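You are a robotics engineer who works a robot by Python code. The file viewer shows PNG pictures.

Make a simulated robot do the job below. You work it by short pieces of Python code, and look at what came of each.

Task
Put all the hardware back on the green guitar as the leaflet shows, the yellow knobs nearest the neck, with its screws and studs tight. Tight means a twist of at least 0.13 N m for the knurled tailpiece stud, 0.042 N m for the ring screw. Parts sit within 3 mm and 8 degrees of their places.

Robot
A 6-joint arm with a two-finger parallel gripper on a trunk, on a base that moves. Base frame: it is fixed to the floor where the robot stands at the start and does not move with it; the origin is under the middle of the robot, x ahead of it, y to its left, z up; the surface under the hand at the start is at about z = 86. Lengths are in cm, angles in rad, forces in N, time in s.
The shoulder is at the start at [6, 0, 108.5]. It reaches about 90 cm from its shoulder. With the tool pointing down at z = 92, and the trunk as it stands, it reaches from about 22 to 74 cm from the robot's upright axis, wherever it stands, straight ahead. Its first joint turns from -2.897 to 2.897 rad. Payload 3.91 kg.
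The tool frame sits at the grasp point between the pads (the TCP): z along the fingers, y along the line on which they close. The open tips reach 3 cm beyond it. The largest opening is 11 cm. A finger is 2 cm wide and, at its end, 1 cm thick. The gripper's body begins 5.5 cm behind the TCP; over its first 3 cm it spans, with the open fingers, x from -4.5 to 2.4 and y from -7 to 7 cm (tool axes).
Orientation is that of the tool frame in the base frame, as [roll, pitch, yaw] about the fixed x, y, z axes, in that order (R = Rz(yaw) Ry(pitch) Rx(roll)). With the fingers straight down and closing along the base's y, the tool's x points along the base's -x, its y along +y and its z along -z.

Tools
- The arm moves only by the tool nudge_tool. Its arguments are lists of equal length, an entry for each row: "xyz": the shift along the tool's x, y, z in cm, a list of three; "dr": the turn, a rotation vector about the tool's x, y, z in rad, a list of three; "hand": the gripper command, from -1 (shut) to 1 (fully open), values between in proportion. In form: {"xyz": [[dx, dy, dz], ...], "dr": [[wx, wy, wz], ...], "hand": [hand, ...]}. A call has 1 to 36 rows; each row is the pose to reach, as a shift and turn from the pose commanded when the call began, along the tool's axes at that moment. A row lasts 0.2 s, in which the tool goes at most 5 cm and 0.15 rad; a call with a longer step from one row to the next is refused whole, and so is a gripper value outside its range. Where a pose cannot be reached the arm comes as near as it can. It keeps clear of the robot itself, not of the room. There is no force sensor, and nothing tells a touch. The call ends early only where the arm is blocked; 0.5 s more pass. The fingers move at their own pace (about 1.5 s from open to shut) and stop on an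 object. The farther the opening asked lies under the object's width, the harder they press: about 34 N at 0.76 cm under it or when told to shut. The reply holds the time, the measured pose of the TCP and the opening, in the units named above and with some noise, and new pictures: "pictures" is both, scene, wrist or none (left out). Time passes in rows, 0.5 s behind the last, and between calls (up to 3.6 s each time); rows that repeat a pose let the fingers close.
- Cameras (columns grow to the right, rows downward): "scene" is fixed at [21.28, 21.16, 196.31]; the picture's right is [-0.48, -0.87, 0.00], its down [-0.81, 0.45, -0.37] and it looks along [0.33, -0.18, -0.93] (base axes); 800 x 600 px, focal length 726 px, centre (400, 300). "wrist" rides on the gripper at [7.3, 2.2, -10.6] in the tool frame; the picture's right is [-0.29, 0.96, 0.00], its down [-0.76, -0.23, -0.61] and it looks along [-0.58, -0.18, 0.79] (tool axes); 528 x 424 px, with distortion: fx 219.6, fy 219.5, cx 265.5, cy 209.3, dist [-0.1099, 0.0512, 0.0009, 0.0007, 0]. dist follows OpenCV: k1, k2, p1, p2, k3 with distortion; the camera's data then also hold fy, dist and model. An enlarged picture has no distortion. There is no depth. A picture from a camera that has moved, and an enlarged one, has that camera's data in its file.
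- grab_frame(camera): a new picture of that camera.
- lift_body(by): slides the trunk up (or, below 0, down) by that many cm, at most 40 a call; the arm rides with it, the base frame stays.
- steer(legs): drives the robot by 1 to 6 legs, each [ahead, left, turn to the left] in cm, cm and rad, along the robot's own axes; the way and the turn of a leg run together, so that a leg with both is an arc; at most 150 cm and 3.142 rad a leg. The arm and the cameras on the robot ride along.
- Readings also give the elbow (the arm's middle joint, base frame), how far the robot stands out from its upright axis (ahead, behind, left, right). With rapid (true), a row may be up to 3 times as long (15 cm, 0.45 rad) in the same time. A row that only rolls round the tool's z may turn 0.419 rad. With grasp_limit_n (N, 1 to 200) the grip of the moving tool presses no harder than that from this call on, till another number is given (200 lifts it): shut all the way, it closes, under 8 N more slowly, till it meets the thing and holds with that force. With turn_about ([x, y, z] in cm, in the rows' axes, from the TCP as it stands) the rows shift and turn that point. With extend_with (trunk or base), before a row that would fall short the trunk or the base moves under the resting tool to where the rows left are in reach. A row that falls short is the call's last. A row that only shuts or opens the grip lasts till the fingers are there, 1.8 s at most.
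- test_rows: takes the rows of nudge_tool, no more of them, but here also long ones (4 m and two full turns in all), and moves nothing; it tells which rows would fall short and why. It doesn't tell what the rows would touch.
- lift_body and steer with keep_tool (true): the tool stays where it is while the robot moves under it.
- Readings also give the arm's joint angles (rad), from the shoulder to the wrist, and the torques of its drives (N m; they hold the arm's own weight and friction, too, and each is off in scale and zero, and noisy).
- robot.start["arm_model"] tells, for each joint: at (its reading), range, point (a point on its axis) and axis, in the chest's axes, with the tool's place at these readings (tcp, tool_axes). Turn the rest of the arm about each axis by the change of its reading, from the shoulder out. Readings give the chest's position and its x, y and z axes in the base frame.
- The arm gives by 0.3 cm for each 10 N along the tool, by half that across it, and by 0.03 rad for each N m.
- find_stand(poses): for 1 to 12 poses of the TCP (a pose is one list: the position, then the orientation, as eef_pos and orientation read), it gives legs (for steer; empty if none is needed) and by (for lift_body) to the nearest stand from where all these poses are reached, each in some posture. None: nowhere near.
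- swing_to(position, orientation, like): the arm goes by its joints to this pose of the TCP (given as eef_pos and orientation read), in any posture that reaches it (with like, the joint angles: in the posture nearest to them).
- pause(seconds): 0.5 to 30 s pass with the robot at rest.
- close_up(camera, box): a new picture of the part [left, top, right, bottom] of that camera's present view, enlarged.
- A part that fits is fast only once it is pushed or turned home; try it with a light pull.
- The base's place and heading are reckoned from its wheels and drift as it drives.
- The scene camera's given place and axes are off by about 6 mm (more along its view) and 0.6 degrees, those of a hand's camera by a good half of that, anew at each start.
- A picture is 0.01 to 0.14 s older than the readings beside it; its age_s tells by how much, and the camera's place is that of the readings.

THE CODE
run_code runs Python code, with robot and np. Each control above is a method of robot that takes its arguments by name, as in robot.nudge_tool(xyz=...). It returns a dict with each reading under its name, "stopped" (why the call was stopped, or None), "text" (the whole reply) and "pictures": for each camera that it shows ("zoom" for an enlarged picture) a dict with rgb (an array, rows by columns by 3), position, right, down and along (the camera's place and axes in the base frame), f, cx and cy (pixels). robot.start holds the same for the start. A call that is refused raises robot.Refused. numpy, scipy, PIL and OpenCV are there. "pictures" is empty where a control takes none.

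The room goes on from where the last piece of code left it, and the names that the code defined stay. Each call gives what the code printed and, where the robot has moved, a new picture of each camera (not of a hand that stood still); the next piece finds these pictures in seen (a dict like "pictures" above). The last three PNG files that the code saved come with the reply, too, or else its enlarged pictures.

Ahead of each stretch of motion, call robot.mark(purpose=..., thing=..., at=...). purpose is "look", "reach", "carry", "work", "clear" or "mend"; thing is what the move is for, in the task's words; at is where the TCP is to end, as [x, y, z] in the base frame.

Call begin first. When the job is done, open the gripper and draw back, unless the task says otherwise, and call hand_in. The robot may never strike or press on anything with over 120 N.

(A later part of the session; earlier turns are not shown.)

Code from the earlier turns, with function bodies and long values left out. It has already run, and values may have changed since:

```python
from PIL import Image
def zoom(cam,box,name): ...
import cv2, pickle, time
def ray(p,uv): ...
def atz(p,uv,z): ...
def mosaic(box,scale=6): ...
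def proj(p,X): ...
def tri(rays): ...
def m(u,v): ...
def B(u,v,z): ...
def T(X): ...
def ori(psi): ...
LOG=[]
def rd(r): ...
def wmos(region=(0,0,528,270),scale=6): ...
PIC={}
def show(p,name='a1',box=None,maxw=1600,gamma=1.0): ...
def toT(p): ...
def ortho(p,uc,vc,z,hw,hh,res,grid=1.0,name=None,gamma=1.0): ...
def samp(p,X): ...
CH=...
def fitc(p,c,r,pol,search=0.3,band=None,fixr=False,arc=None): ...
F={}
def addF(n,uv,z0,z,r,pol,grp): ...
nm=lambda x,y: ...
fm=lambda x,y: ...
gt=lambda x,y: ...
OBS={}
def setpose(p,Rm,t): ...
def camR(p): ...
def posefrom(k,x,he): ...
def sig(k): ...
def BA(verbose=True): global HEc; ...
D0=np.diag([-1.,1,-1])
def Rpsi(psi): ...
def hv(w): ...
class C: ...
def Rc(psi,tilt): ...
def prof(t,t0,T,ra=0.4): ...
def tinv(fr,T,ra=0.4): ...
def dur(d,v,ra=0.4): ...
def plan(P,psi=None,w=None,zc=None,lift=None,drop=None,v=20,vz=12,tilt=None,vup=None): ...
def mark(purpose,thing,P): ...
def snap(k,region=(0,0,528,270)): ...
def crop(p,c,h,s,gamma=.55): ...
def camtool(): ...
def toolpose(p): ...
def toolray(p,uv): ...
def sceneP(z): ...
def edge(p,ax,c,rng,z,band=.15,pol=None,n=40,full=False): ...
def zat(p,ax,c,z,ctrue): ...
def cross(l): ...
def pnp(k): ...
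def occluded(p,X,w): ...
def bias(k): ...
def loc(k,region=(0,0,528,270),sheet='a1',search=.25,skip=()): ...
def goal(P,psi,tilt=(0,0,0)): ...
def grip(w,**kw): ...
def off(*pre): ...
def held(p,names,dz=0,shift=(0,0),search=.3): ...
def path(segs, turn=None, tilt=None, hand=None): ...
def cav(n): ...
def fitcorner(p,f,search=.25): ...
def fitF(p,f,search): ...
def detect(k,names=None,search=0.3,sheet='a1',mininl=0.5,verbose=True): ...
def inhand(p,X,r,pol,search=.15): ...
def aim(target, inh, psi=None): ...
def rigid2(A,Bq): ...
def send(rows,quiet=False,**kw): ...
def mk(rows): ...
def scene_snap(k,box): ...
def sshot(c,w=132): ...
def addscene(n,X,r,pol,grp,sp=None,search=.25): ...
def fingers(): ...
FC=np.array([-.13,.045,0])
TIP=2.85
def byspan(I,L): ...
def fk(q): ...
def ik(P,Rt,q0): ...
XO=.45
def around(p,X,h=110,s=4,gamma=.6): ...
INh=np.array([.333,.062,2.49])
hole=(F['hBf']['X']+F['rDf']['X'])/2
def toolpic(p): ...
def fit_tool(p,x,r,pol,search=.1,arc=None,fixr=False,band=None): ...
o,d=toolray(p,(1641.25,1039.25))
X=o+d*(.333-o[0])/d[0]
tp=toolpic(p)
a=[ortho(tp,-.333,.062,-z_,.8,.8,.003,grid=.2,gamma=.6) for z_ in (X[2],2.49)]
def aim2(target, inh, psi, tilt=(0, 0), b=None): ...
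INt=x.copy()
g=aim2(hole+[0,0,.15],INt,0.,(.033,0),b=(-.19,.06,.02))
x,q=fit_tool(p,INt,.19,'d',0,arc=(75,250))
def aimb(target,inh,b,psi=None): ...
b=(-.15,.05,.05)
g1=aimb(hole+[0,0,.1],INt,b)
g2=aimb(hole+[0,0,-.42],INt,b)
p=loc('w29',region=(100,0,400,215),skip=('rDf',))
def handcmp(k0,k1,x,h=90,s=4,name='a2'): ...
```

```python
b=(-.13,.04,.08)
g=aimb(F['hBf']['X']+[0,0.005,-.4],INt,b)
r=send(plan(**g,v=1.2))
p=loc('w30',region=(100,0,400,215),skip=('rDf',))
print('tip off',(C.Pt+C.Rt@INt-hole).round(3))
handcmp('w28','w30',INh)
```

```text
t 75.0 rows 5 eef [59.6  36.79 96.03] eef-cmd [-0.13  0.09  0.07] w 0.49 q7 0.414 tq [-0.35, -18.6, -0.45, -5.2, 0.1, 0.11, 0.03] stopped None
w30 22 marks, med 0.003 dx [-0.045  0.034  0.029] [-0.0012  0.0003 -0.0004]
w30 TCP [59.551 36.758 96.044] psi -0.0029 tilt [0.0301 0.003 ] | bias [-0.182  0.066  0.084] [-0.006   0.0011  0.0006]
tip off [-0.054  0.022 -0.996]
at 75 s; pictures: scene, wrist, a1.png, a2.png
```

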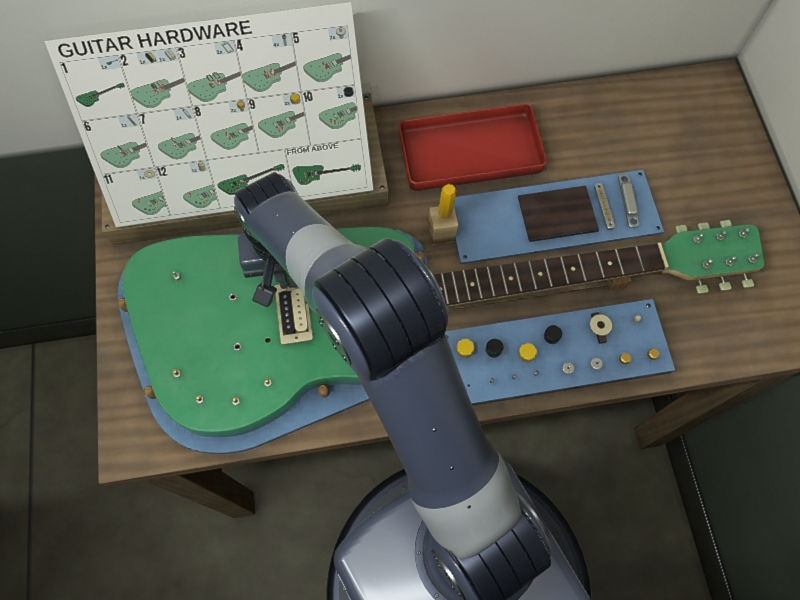

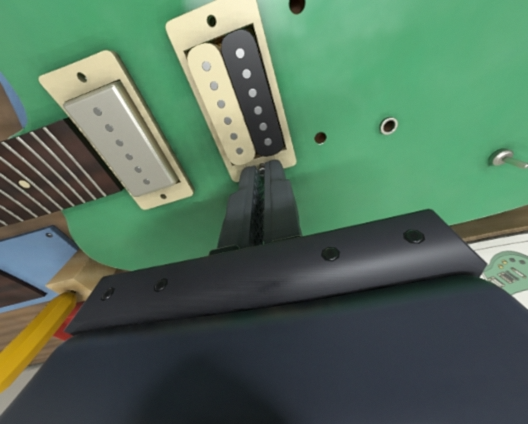

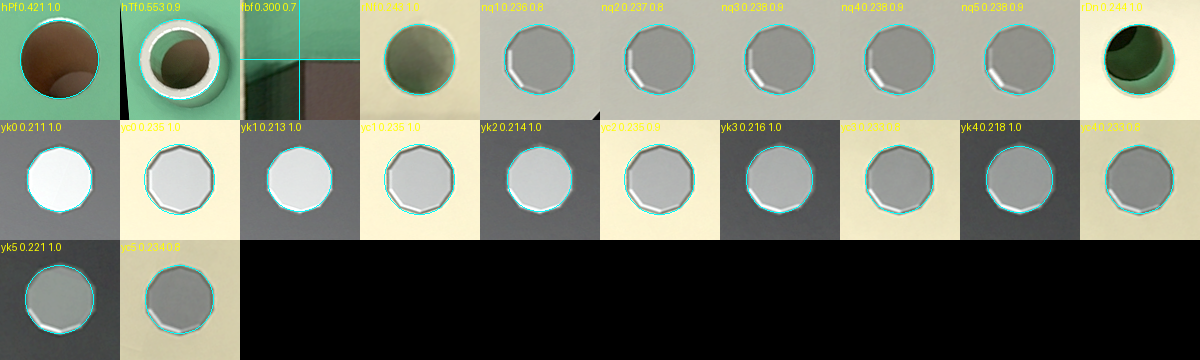

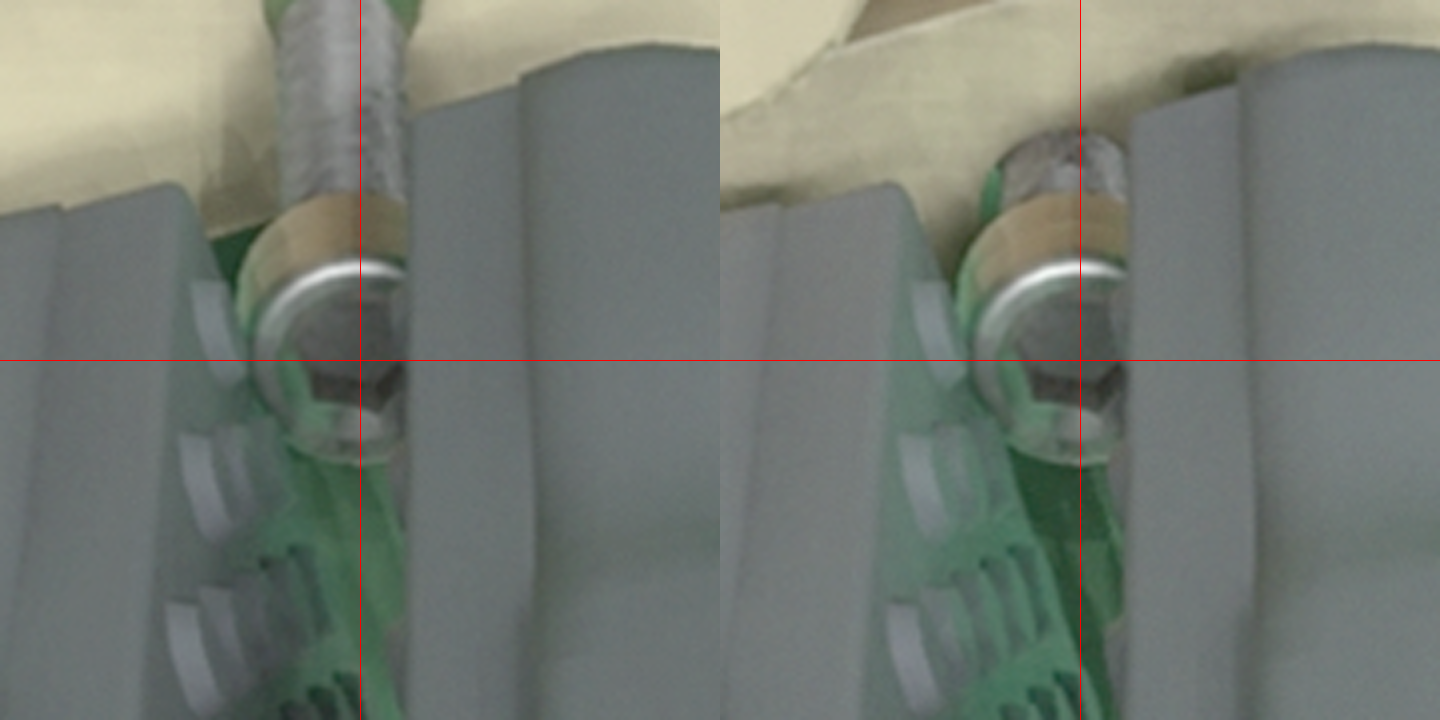

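```python
mark('clear','ring screw',C.P+[0,0,3])
r=grip(2.0)
off('rDf')
p=loc('w31',region=(100,0,400,215))
Image.fromarray(around(p,hole+[0,0,.5],h=90,s=5)).save('a2.png')
a=[ortho(p,*hole[:2],hole[2]+dz,.9,.9,.003,grid=.2,gamma=.7) for dz in (.6,1.0)]
Image.fromarray(np.hstack(a)).save('a3.png');print(hole)
```

```text
t 75.6 rows 1 eef [59.62 36.75 96.06] eef-cmd [-0.11  0.06  0.1 ] w 1.99 q7 0.403 tq [0.2, -18.07, -0.41, -5.86, 0.01, 0.04, 0.05] stopped None
w31 22 marks, med 0.003 dx [-0.029 -0.011  0.042] [-0.0009  0.0001 -0.0025]
w31 TCP [59.549 36.704 96.03 ] psi -0.0024 tilt [0.0378 0.0019] | bias [-0.183  0.011  0.07 ] [ 0.0016 -0.      0.0011]
[59.23735718 36.85943957 92.52275074]
at 76 s; pictures: scene, wrist, a1.png, a2.png, a3.png
```

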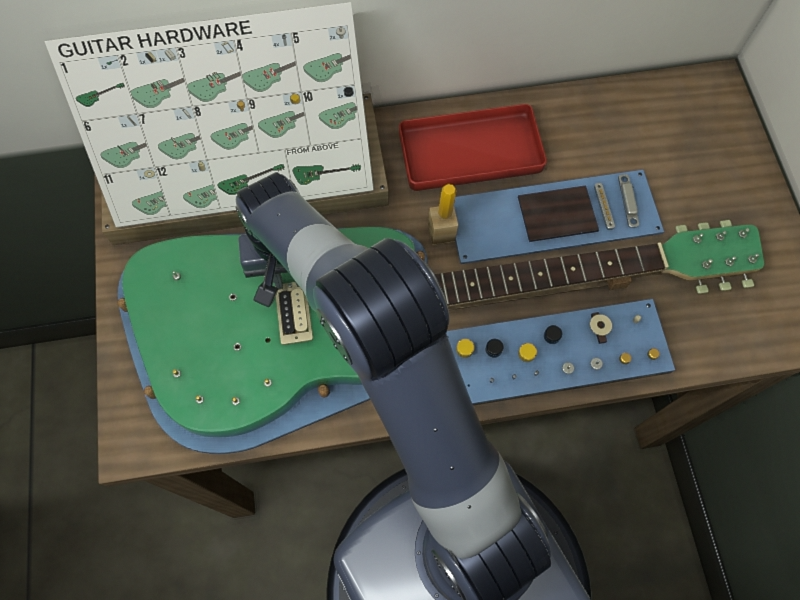

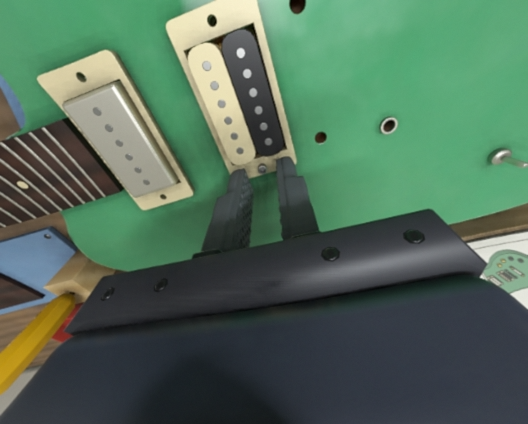

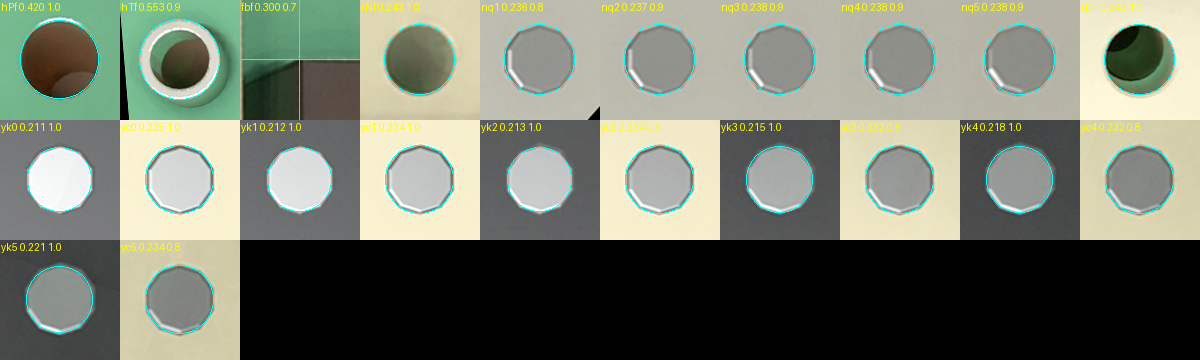

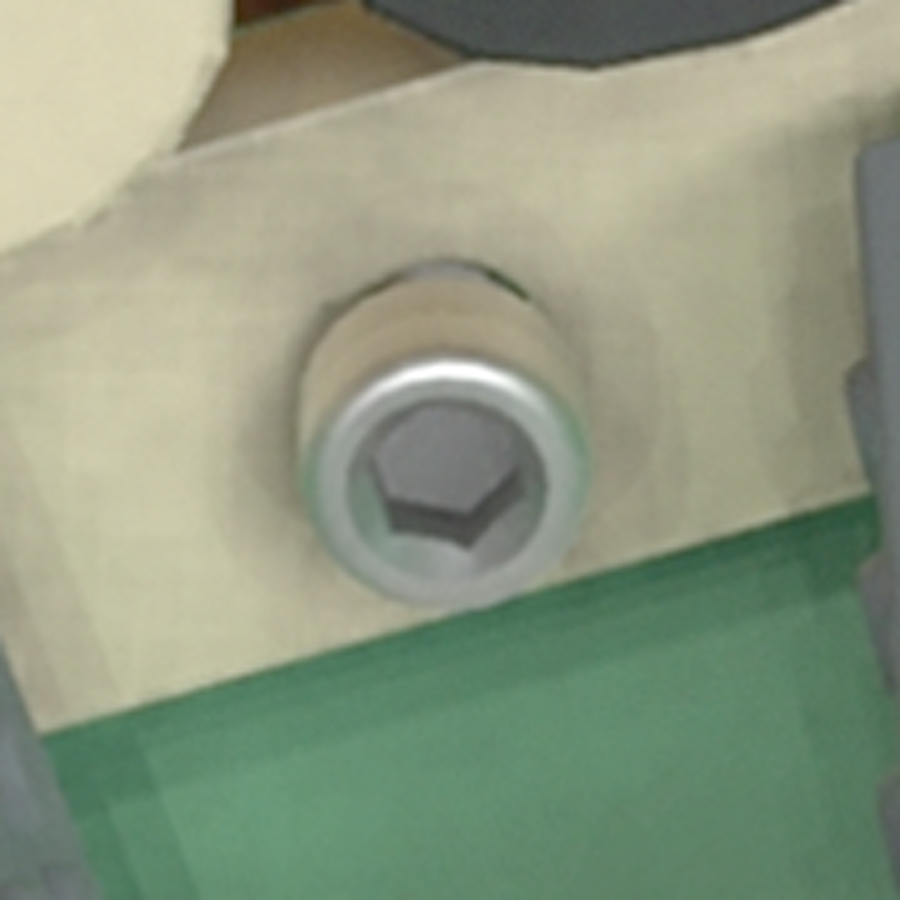

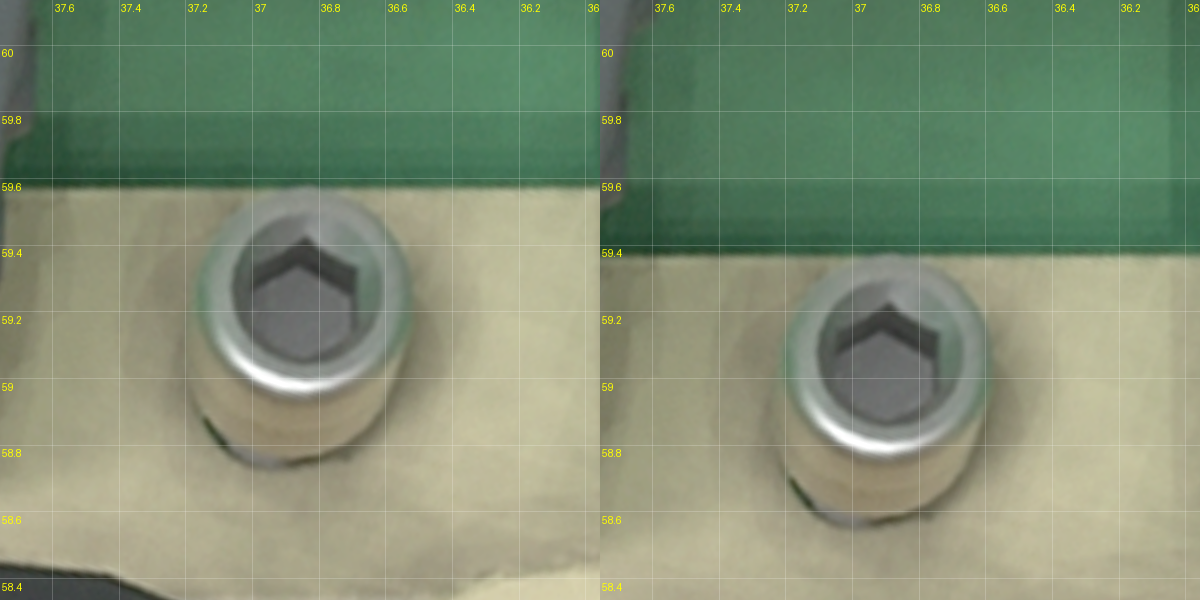

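```python
NW=[32]
def nk():
    NW[0]+=1;return 'w%d'%NW[0]
def to_screw(i,b=(-.18,.0,.12)):
    sc=F['scr%d'%i]['X']
    C.bias=np.array(b);C.rb=np.array([0,-.003,.002])
    g=goal(np.array([sc[0]+XO,sc[1],89.2+TIP])-Rpsi(0)@FC,0.);P=g['P']
    rows=path([([C.P[0],C.P[1],98.],8,1.),([P[0],P[1],98.],21,1.),(P,9,0)],turn=(g['psi'],1,1),tilt=g['tilt'],hand=[(1,.15,2.0)])
    mark('reach','ring screw',P)
    r=send(rows)
    p=loc(nk(),region=(0,100,330,290))
    e=C.Pt+C.Rt@(FC*[1,0,1]+[XO,.062,TIP])-[sc[0],sc[1],89.2];print('fingers off',e.round(3));return e
e=to_screw(1)
sp=sshot(F['hBf']['X']);ortho(sp,*hole[:2],hole[2]+.67,1.5,1.5,.005,grid=.5,name='a2')
```

```text
t 80.0 rows 17 eef [40.81  8.61 92.02] eef-cmd [-0.08  0.08  0.09] w 1.99 q7 -0.3 tq [0.48, -9.22, -0.48, -2.8, 0.03, -0.02, 0.01] stopped None
w33 7 marks, med 0.007 dx [-0.001  0.05   0.045] [ 0.0008 -0.0002  0.0004]
w33 TCP [40.838  8.698 91.972] psi 0.0009 tilt [0.0026 0.0038] | bias [-0.045  0.166  0.042] [0.0026 0.0008 0.0029]
fingers off [ 0.124  0.189 -0.077]
at 80 s; pictures: scene, wrist, a1.png, a2.png
```

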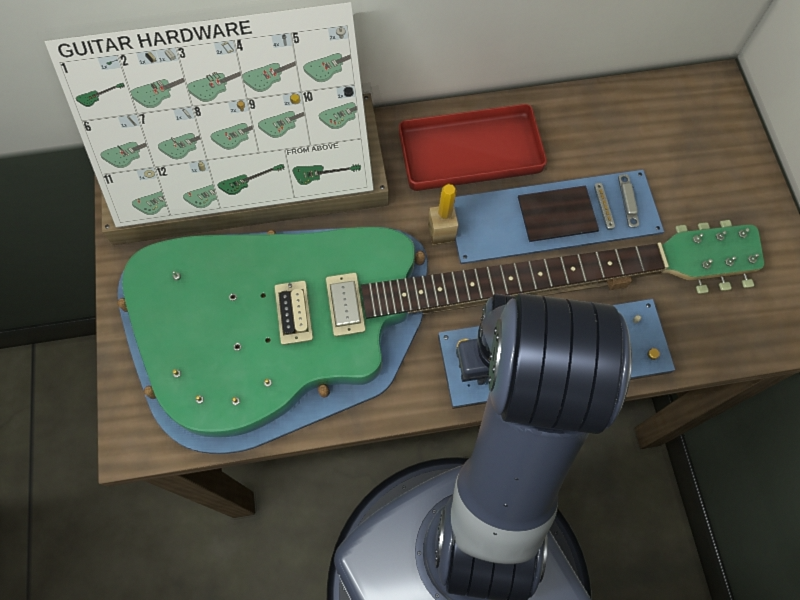

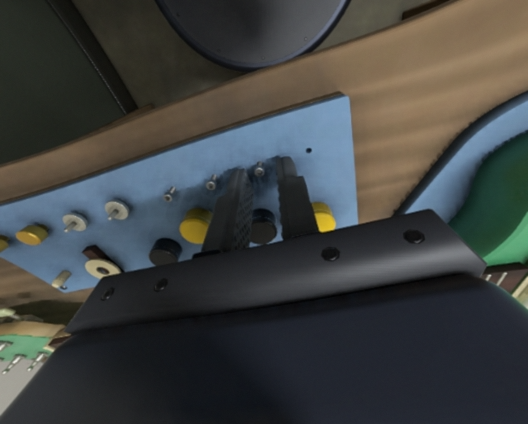

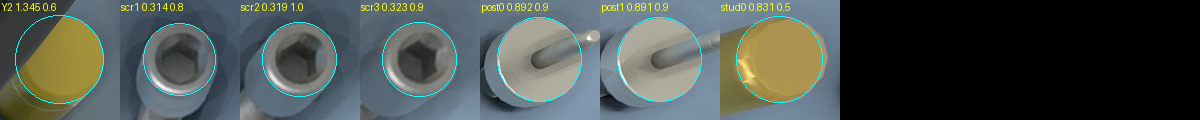

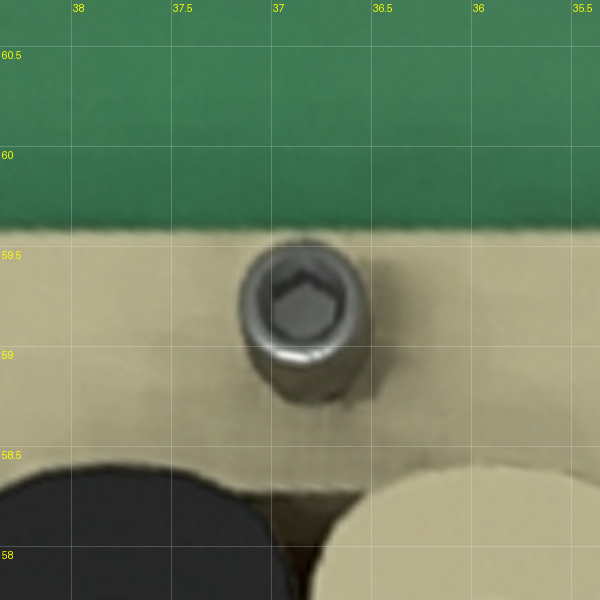

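```python
def close_screw(i,b):
    sc=F['scr%d'%i]['X']
    g=aimb(np.array([sc[0],sc[1],89.2]),FC*[1,0,1]+[XO,.062,TIP],b)
    rows=plan(**g,v=2);r=send(rows+[(g['P'],g['psi'],C.tilt,0)])
    off('scr%d'%i)
    p=loc(nk(),region=(0,100,330,290))
    Image.fromarray(around(p,sc)).save('a2.png')
    x=(sc-C.Pt)@C.Rt;print('screw place in hand',x.round(3));return x
q=fitc(PIC['w33'],F['scr0']['X']*[1,1,0]+[0,0,88.3],.21,'d',.15);print(q)
ZM=atz(PIC['w33'],proj(PIC['w33'],q['c']),88.3)
o,d=ray(PIC['w33'],proj(PIC['w33'],q['c']));print(o+d*(F['scr0']['X'][0]-o[0])/d[0])
F['mh0']=dict(X=o+d*(F['scr0']['X'][0]-o[0])/d[0],r=q['r'],pol='d',grp='nmat',on=True)
x1=close_screw(1,(-.09,.15,.08))
```

```text
{'c': array([40.36853758, 12.06741297, 88.3       ]), 'r': np.float64(0.20451249048959533), 'inl': 1.0, 'con': 74.49614261955797}
[40.37578143 12.0687761  88.28370993]
t 80.9 rows 3 eef [40.74  8.56 92.03] eef-cmd [-0.07  0.2   0.06] w 0.48 q7 -0.305 tq [-0.36, -9.38, -0.43, -3.5, -0.04, -0.05, 0.06] stopped None
w34 7 marks, med 0.007 dx [ 0.022 -0.004 -0.028] [ 0.0013 -0.0001 -0.0016]
w34 TCP [40.687  8.522 92.076] psi 0.0012 tilt [0.0031 0.0026] | bias [-0.117  0.164  0.108] [ 0.0031 -0.0004  0.0032]
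screw place in hand [0.298 0.047 2.503]
at 81 s; pictures: scene, wrist, a1.png, a2.png
```

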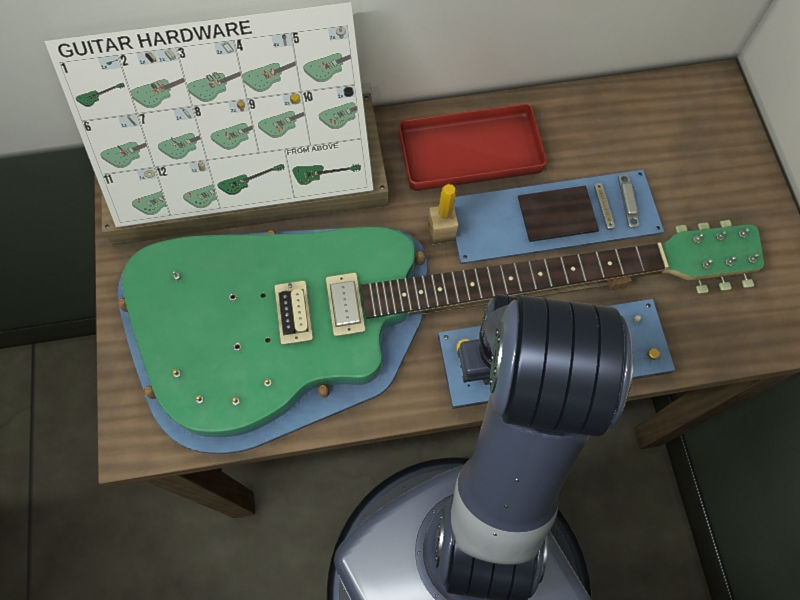

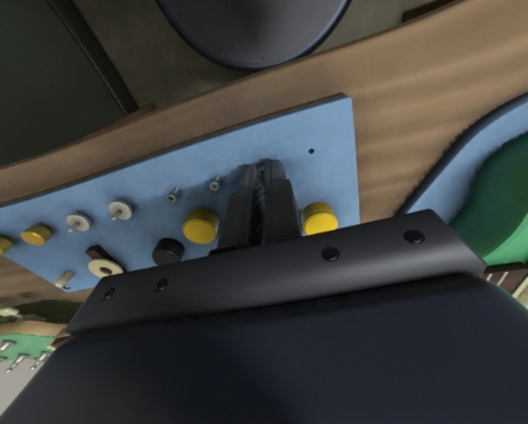

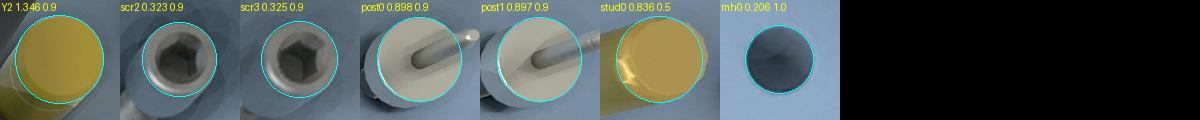

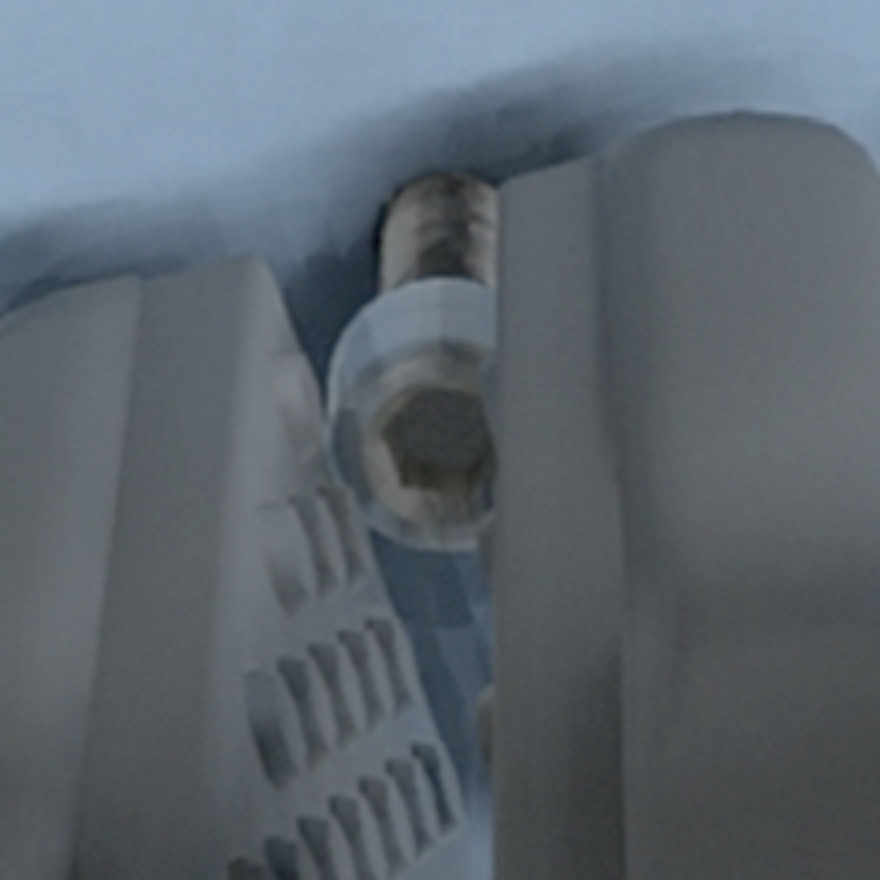

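```python
def carry_screw(x,ring,body):
    global INt,INh,hole,bhole,HK
    INh=np.array([x[0],.062,x[2]]);INt=INh+[0,0,2.03]
    hole=F[ring]['X']*.7+F[body]['X']*.3;hole[2]=F[ring]['X'][2];bhole=F[ring]['X']*.25+F[body]['X']*.75;bhole[2]=F[body]['X'][2]
    C.bias=np.array([-.15,.06,.04]);C.rb=np.array([0,0,0.002])
    g=goal(hole+[0,0,.9]-Rpsi(0)@INt,0.);P=g['P']
    rows=path([(C.P+[0,0,1.3],4,.4),([C.P[0],C.P[1],99.],12,2.),([P[0],P[1],99.],21,.4),(P,4,0)],turn=(g['psi'],2,2),tilt=g['tilt'])
    mark('carry','ring screw',P)
    r=send(rows);HK=nk()
    p=loc(HK,region=(100,0,440,215),skip=(ring,))
    t,q=fit_tool(p,INt,.19,'d',.12,arc=(75,250));print('tip',t.round(3),q['r'],q['inl'],'lean',((t-INh)/2.03).round(3))
    Image.fromarray(ortho(toolpic(p),-t[0],t[1],-t[2],1,1,.003,grid=.2,gamma=.7)).save('a2.png')
    print('tip off',(C.Pt+C.Rt@t-hole).round(3));return t
t=carry_screw(x1,'rNf','hNf')
```

```text
t 85.2 rows 17 eef [59.64 28.79 97.93] eef-cmd [-0.09  0.05  0.01] w 0.47 q7 0.283 tq [0.26, -17.24, -0.53, -5.58, -0.02, 0.0, 0.01] stopped None
drop ['fbn']
w35 23 marks, med 0.005 dx [-0.021  0.056 -0.109] [0.0016 0.0007 0.0009]
w35 TCP [59.642 28.937 98.02 ] psi 0.0007 tilt [0.0019 0.0024] | bias [-0.084  0.195  0.104] [0.0019 0.0024 0.0027]
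tip [0.296 0.066 4.533] 0.19878344427857683 0.8777777777777778 lean [-0.001  0.002  1.   ]
tip off [0.056 0.146 0.965]
at 85 s; pictures: scene, wrist, a1.png, a2.png
```

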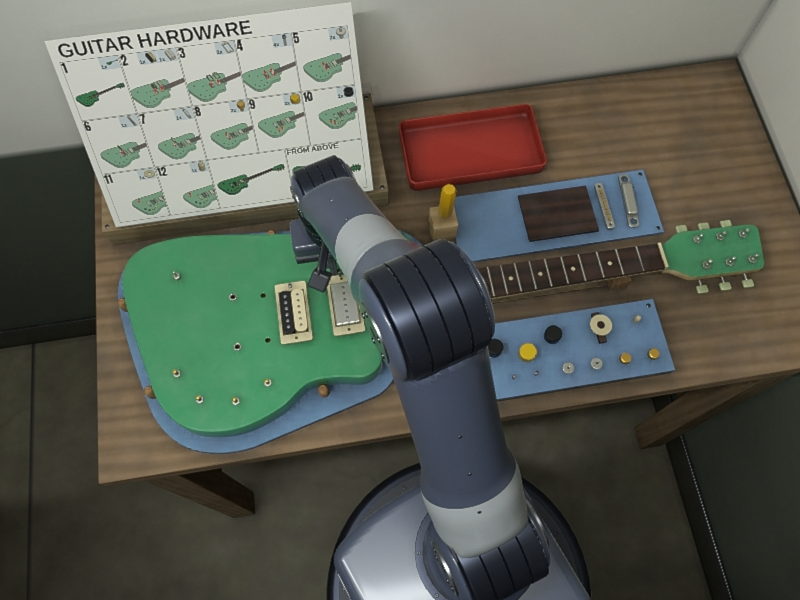

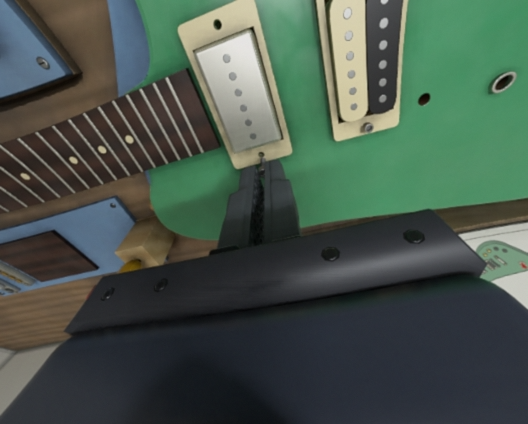

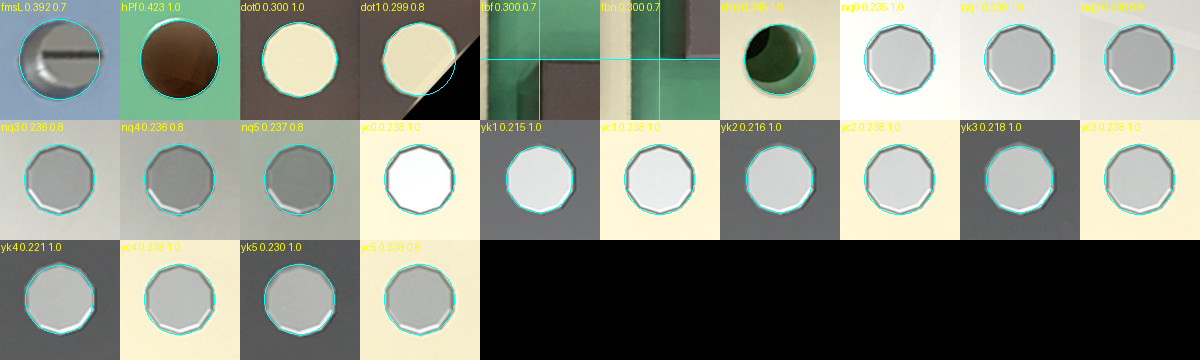

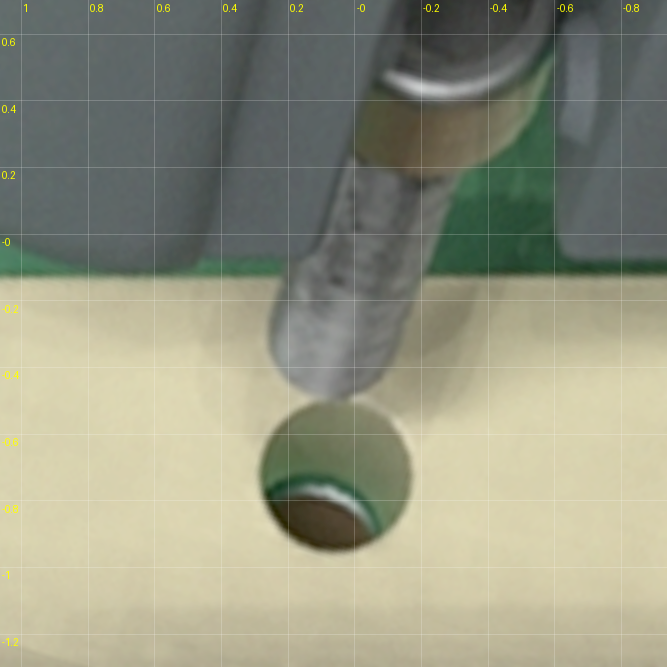

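```python
BM=np.array([-.11,.11,.07])
def eb(a=.65): return a*C.bias+(1-a)*BM
def step(target,inh,v=2,via=None,region=(100,0,400,215),skip=(),psi=None,a=.65,sheet='a1'):
    b=eb(a);g=aimb(target,inh,b,psi)
    if via is None: rows=plan(**g,v=v)
    else: rows=path([(aimb(via,inh,b)['P'],2.5,.05),(g['P'],v,0)],turn=(g['psi'],0,0))
    r=send(rows);k=nk();p=loc(k,region=region,skip=skip,sheet=sheet)
    e=C.Pt+C.Rt@inh-np.array(target);print('   off target',e.round(3));return k,e
def insert_screw(t,ring,depth):
    k,e=step(hole+[0,0,.14],t,v=2.5,skip=(ring,))
    k,e=step(hole+[0,0,-.4],t,v=1.2,via=hole+[0,0,.08] if np.hypot(*e[:2])>.04 else None,skip=(ring,))
    handcmp(HK,k,INh)
    if e[2]>.15 or np.hypot(*e[:2])>.11: print('not in');return False
    k,e=step(bhole+[0,0,-depth],t,v=1.2,skip=(ring,));handcmp(HK,k,INh)
    return e[2]<.15
ok=insert_screw(t,'rNf',.42);print(ok)
```

```text
t 86.3 rows 4 eef [59.71 28.74 97.1 ] eef-cmd [ 0.03  0.12 -0.  ] w 0.47 q7 0.278 tq [0.32, -16.71, -0.54, -5.34, 0.0, -0.01, 0.02] stopped None
w36 22 marks, med 0.004 dx [-0.15  -0.143 -0.024] [ 0.0006  0.0004 -0.001 ]
w36 TCP [59.617 28.734 97.222] psi 0.0007 tilt [0.0019 0.0027] | bias [-0.062  0.108  0.12 ] [0.0019 0.0027 0.0027]
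   off target [ 0.03  -0.057  0.028]
t 87.5 rows 5 eef [59.5  28.72 96.56] eef-cmd [-0.16  0.04  0.01] w 0.47 q7 0.281 tq [0.02, -17.31, -0.38, -5.39, -0.07, 0.01, 0.08] stopped None
w37 18 marks, med 0.004 dx [-0.14  -0.09  -0.064] [ 0.0012  0.0005 -0.0009]
w37 TCP [59.542 28.764 96.589] psi 0.0009 tilt [0.0012 0.0033] | bias [-0.124  0.082  0.037] [0.0012 0.0033 0.0029]
   off target [-0.048 -0.03  -0.065]
t 88.8 rows 5 eef [59.47 28.72 96.04] eef-cmd [-0.22  0.02  0.05] w 0.47 q7 0.281 tq [0.46, -16.59, -0.41, -5.25, 0.06, 0.03, -0.01] stopped None
drop ['rNn']
w38 15 marks, med 0.003 dx [ 0.097 -0.158  0.075] [ 0.0007 -0.0006 -0.0012]
w38 TCP [59.506 28.83  96.043] psi 0.0009 tilt [0.0012 0.0026] | bias [-0.182  0.131  0.057] [0.0012 0.0026 0.0029]
   off target [-0.06   0.039  0.008]
True
at 89 s; pictures: scene, wrist, a1.png, a2.png
```

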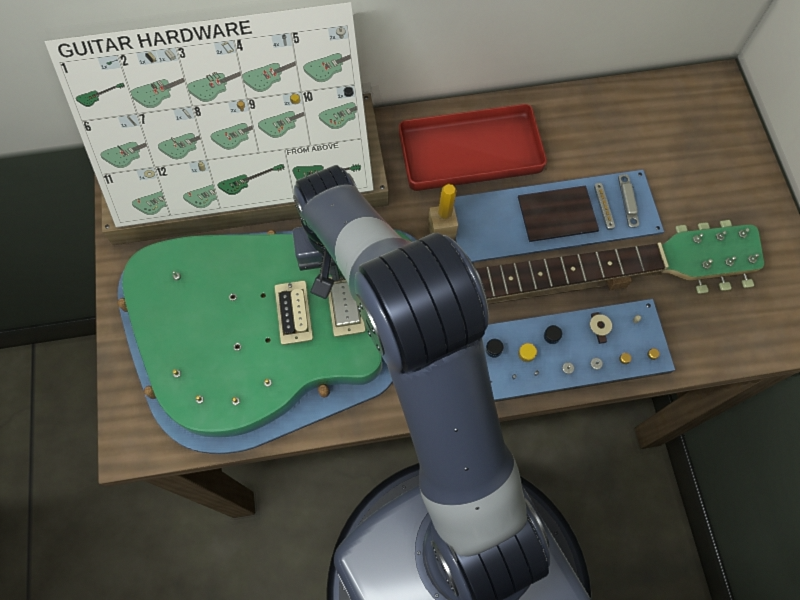

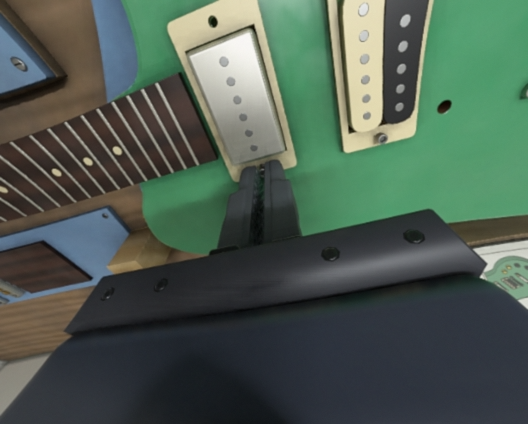

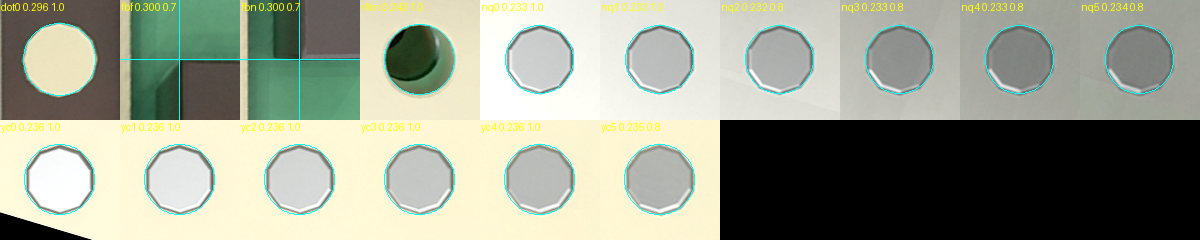

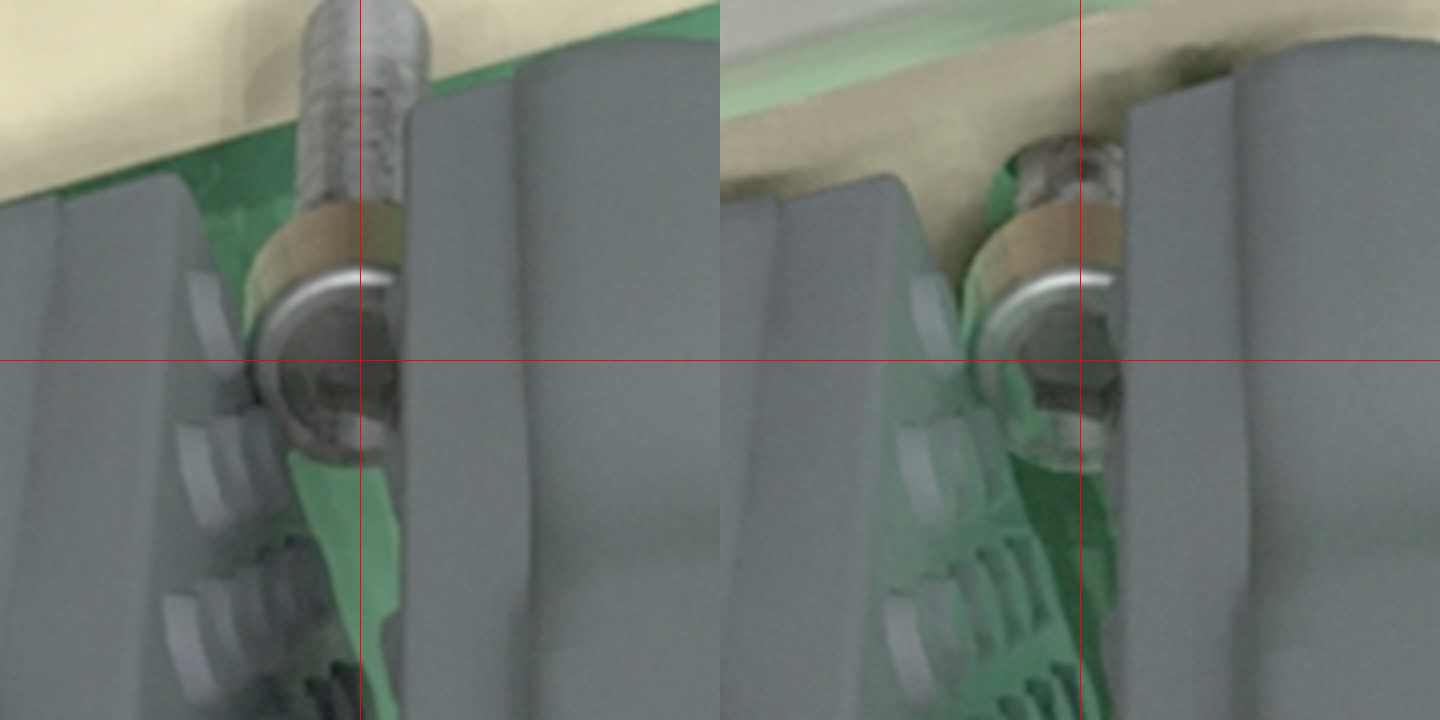

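```python
mark('clear','ring screw',C.P+[0,0,3])
r=grip(2.0)
off('rNf')
for i in (1,):
    F['mh%d'%i]=dict(X=np.array([*F['scr%d'%i]['X'][:2]-[0,.006],88.284]),r=.205,pol='d',grp='nmat',on=True)
e=to_screw(2,b=(-.11,.1,.08))
def recheck():
    sp=sshot((cav('B')+cav('N'))/2)
    for n,h in(('rNn','hNn'),('rDn','hBn')):
        if F[n]['on']:
            q=fitc(sp,F[n]['X'],.243,'d',.15);print(n,'moved',(q['c']-F[n]['X']).round(3),'off hole',(q['c']-F[h]['X']).round(3),q['inl'])
            for k in OBS: OBS[k].pop(n,None)
            F[n]['X']=q['c']
    for a in('nq','yk','yc'):
        Q=np.array([fitc(sp,F[a+str(i)]['X'],F[a+str(i)]['r'],F[a+str(i)]['pol'],.12)['c'] for i in range(6)]);d=Q-np.array([F[a+str(i)]['X'] for i in range(6)])
        print(a,'moved',d[0].round(3),d[5].round(3))
        if np.abs(d).max()>.012:
            for i in range(6):
                for k in OBS: OBS[k].pop(a+str(i),None)
                F[a+str(i)]['X']=Q[i]
    ortho(sp,55,32.85,93.19,7,6,.0125,name='a3',grid=0)
recheck()
```

```text
t 89.4 rows 1 eef [59.49 28.71 96.09] eef-cmd [-0.2   0.01  0.1 ] w 1.96 q7 0.284 tq [0.39, -16.54, -0.51, -5.69, 0.09, 0.11, -0.01] stopped None
t 93.5 rows 16 eef [40.68  4.9  92.03] eef-cmd [-0.13 -0.04  0.06] w 1.96 q7 -0.431 tq [-0.22, -9.75, -0.66, -3.35, -0.03, -0.07, 0.07] stopped None
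w39 6 marks, med 0.006 dx [-0.008  0.018 -0.103] [0.0008 0.0003 0.0006]
w39 TCP [40.659  5.006 91.939] psi 0.0005 tilt [ 0.0003 -0.0003] | bias [-0.158  0.067 -0.031] [ 0.0003 -0.0033  0.0025]
fingers off [-0.048 -0.015 -0.111]
rNn moved [-0.05  -0.002  0.   ] off hole [-0.007 -0.01   0.6  ] 1.0
rDn moved [0.002 0.001 0.   ] off hole [0.005 0.022 0.6  ] 1.0
nq moved [-0.001  0.003  0.   ] [ 0.006 -0.003  0.   ]
yk moved [-0.  0.  0.] [ 0.001 -0.001  0.   ]
yc moved [0.001 0.001 0.   ] [-0.001  0.     0.   ]
at 94 s; pictures: scene, wrist, a1.png, a3.png
```

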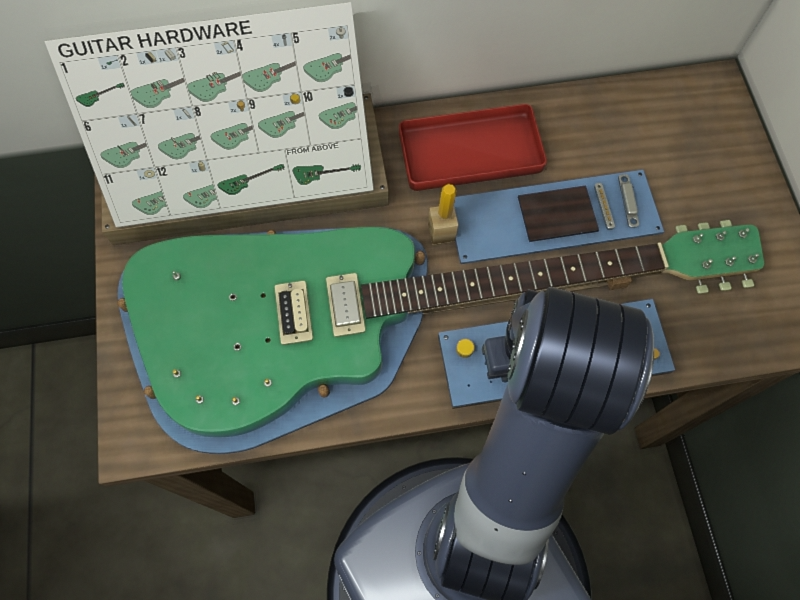

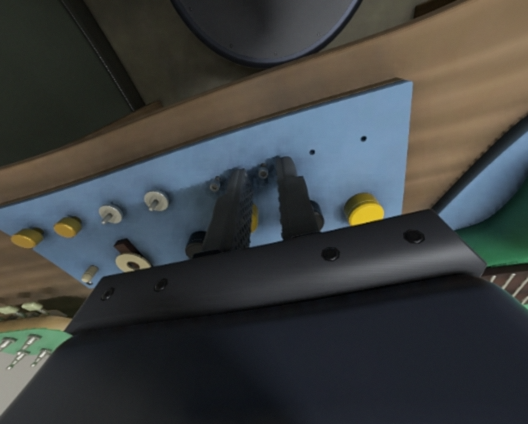

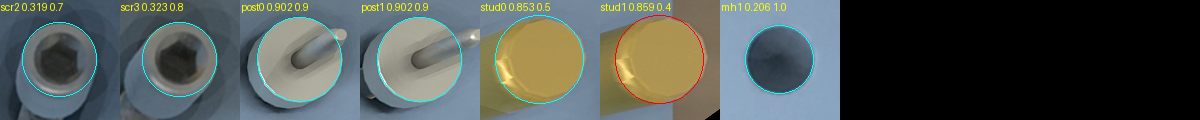

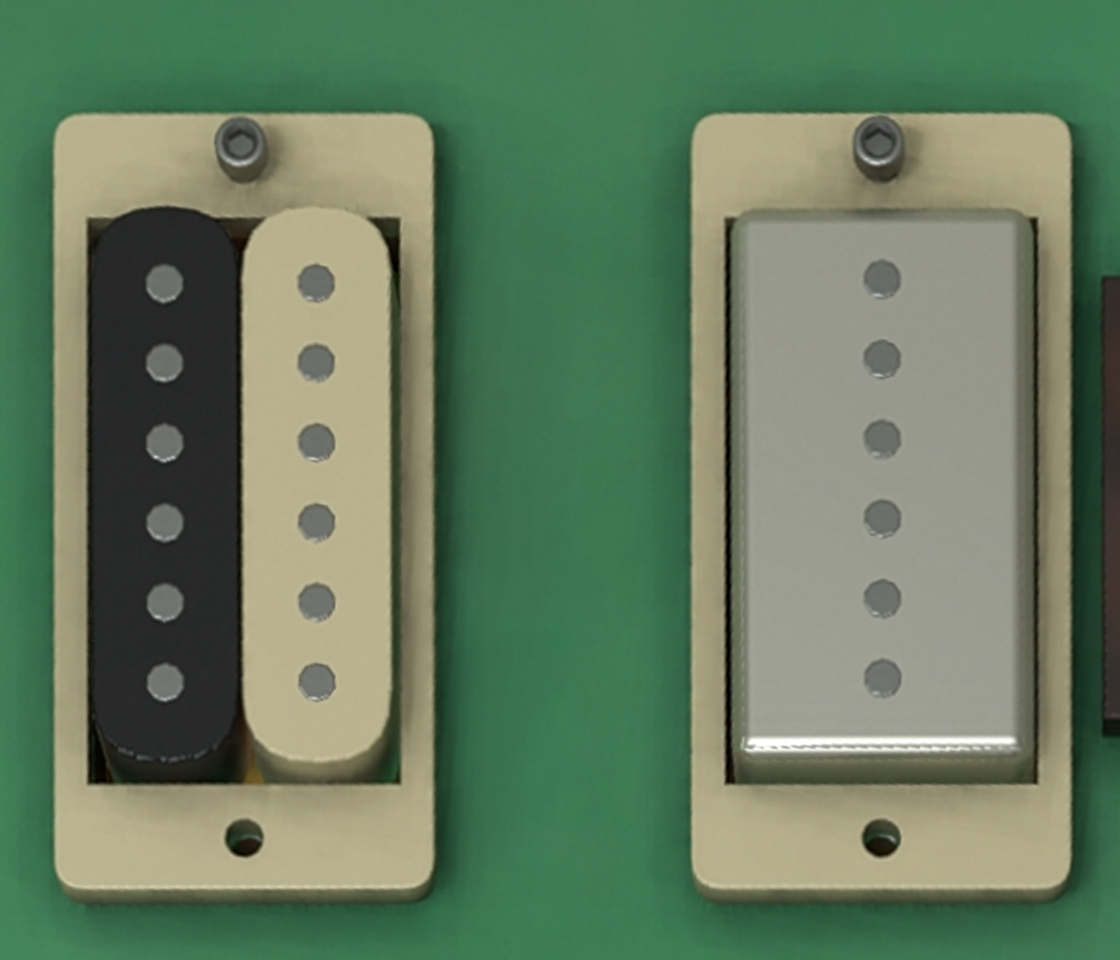

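```python
x2=close_screw(2,(-.14,.08,.01))
assert .4<LOG[-1]['grip_width']<.6
t=carry_screw(x2,'rDn','hBn')
```

```text
t 94.7 rows 3 eef [40.86  5.   91.95] eef-cmd [ 0.01  0.05 -0.09] w 0.48 q7 -0.424 tq [-0.27, -10.29, -0.51, -2.78, 0.0, 0.09, 0.08] stopped None
w40 4 marks, med 0.004 dx [-0.022 -0.021 -0.095] [-0.0002  0.0003 -0.0008]
w40 TCP [40.724  5.105 92.003] psi 0.0008 tilt [-0.0014 -0.0007] | bias [-0.123  0.164 -0.037] [-0.0014 -0.0037  0.0028]
screw place in hand [ 0.338 -0.018  2.428]
t 99.3 rows 18 eef [51.01 36.69 97.97] eef-cmd [-0.24 -0.04  0.13] w 0.49 q7 0.536 tq [0.64, -14.85, -0.6, -5.32, 0.04, -0.01, 0.01] stopped None
w41 5 marks, med 0.008 dx [-0.022 -0.031 -0.001] [-0.     -0.0001 -0.0004]
w41 TCP [51.03  36.824 97.812] psi 0.0008 tilt [-0.0013 -0.0001] | bias [-0.217  0.096 -0.029] [-0.0013 -0.0001  0.0028]
tip [ 0.44  -0.043  4.458] 0.24598428743519363 0.36666666666666664 lean [ 0.05  -0.052  1.   ]
tip off [-0.169 -0.076  0.831]
at 99 s; pictures: scene, wrist, a1.png, a2.png
```

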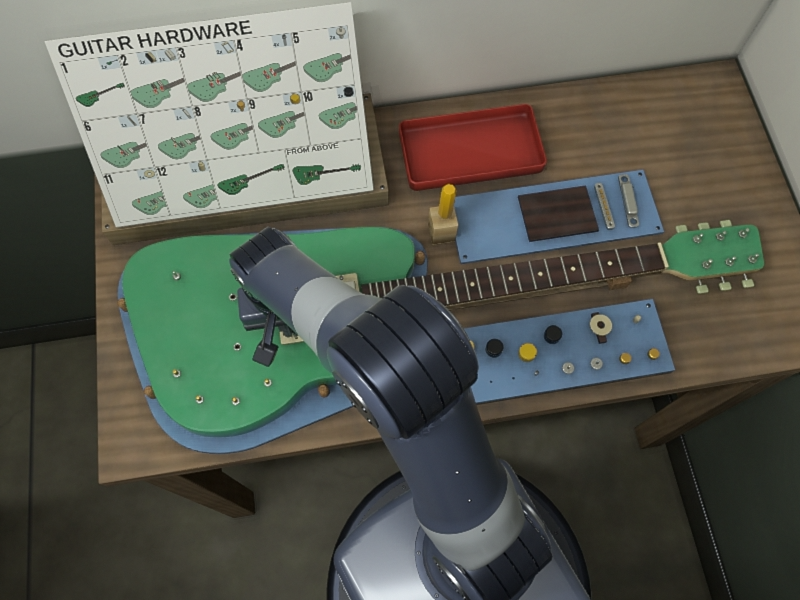

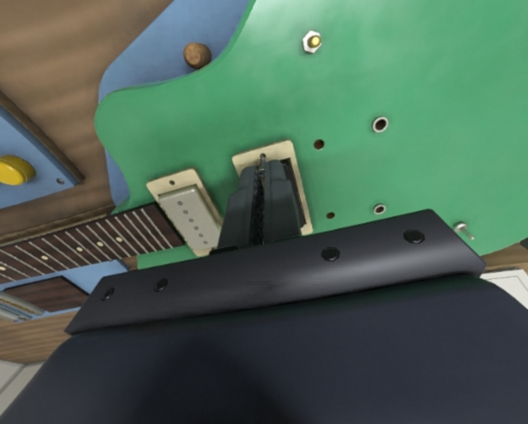

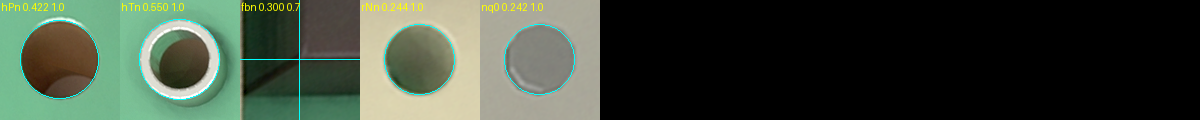

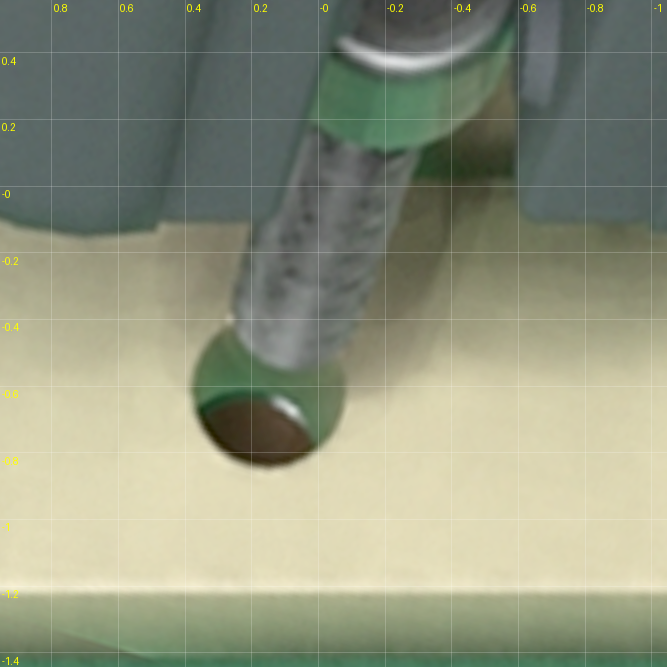

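```python
CH['bg']=np.array([0,-1.,1.])
def fit_tip():
    t,q=fit_tool(PIC[HK],INt,.195,'bg',0,arc=(75,250),fixr=True);print('tip',t.round(3),q['inl'],'lean',((t-INh)/2.03).round(3));return t
t=fit_tip()
assert np.abs(t-[.35,.065,4.458]).max()<.025
def insert_screw(t,ring,depth,region=(100,0,440,240)):
    k,e=step(hole+[0,0,.14],t,v=2.5,skip=(ring,),region=region)
    k,e=step(hole+[0,0,-.36],t,v=1.2,via=hole+[0,0,.08] if np.hypot(*e[:2])>.04 else None,skip=(ring,),region=region)
    handcmp(HK,k,INh)
    if e[2]>.15 or np.hypot(*e[:2])>.11: print('not in');return False
    k,e=step(bhole+[0,0,-depth],t,v=1.2,skip=(ring,),region=region);handcmp(HK,k,INh)
    return e[2]<.15
print('tips above pickup at the end',bhole[2]-.25+t[2]-TIP-93.14)
ok=insert_screw(t,'rDn',.25);print(ok)
```

```text
tip [0.355 0.069 4.458] 1.0 lean [0.009 0.003 1.   ]
tips above pickup at the end 0.14109010035781466
t 100.3 rows 4 eef [51.13 36.7  97.1 ] eef-cmd [-0.16  0.01 -0.02] w 0.49 q7 0.536 tq [-0.05, -14.6, -0.41, -4.99, -0.12, -0.06, 0.05] stopped None
w42 8 marks, med 0.006 dx [ 0.011 -0.089  0.193] [-0.001  -0.001   0.0007]
w42 TCP [51.128 36.753 97.221] psi 0.0004 tilt [-0.0018 -0.0021] | bias [-0.167  0.066  0.106] [-0.0018 -0.0021  0.0024]
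   off target [ 0.022 -0.037  0.099]
t 101.8 rows 6 eef [51.09 36.75 96.55] eef-cmd [-0.16  0.04  0.02] w 0.49 q7 0.534 tq [0.51, -14.61, -0.43, -5.18, 0.02, -0.02, 0.01] stopped None
w43 8 marks, med 0.006 dx [-0.032 -0.015  0.039] [-0.     -0.0007  0.    ]
w43 TCP [51.152 36.767 96.583] psi 0.0009 tilt [-0.0017 -0.0001] | bias [-0.102  0.058  0.055] [-0.0017 -0.0001  0.0029]
   off target [ 0.037 -0.023 -0.038]
t 102.7 rows 4 eef [51.09 36.73 96.05] eef-cmd [-0.13  0.02 -0.02] w 0.49 q7 0.534 tq [0.54, -15.03, -0.42, -4.8, 0.04, -0.01, -0.02] stopped None
w44 7 marks, med 0.007 dx [-0.088  0.071  0.029] [-0.0001 -0.0002  0.0009]
w44 TCP [51.138 36.796 96.164] psi 0.0016 tilt [-0.0007 -0.0005] | bias [-0.079  0.093  0.092] [-0.0007 -0.0005  0.0036]
   off target [0.027 0.021 0.032]
True
at 103 s; pictures: scene, wrist, a1.png, a2.png
```

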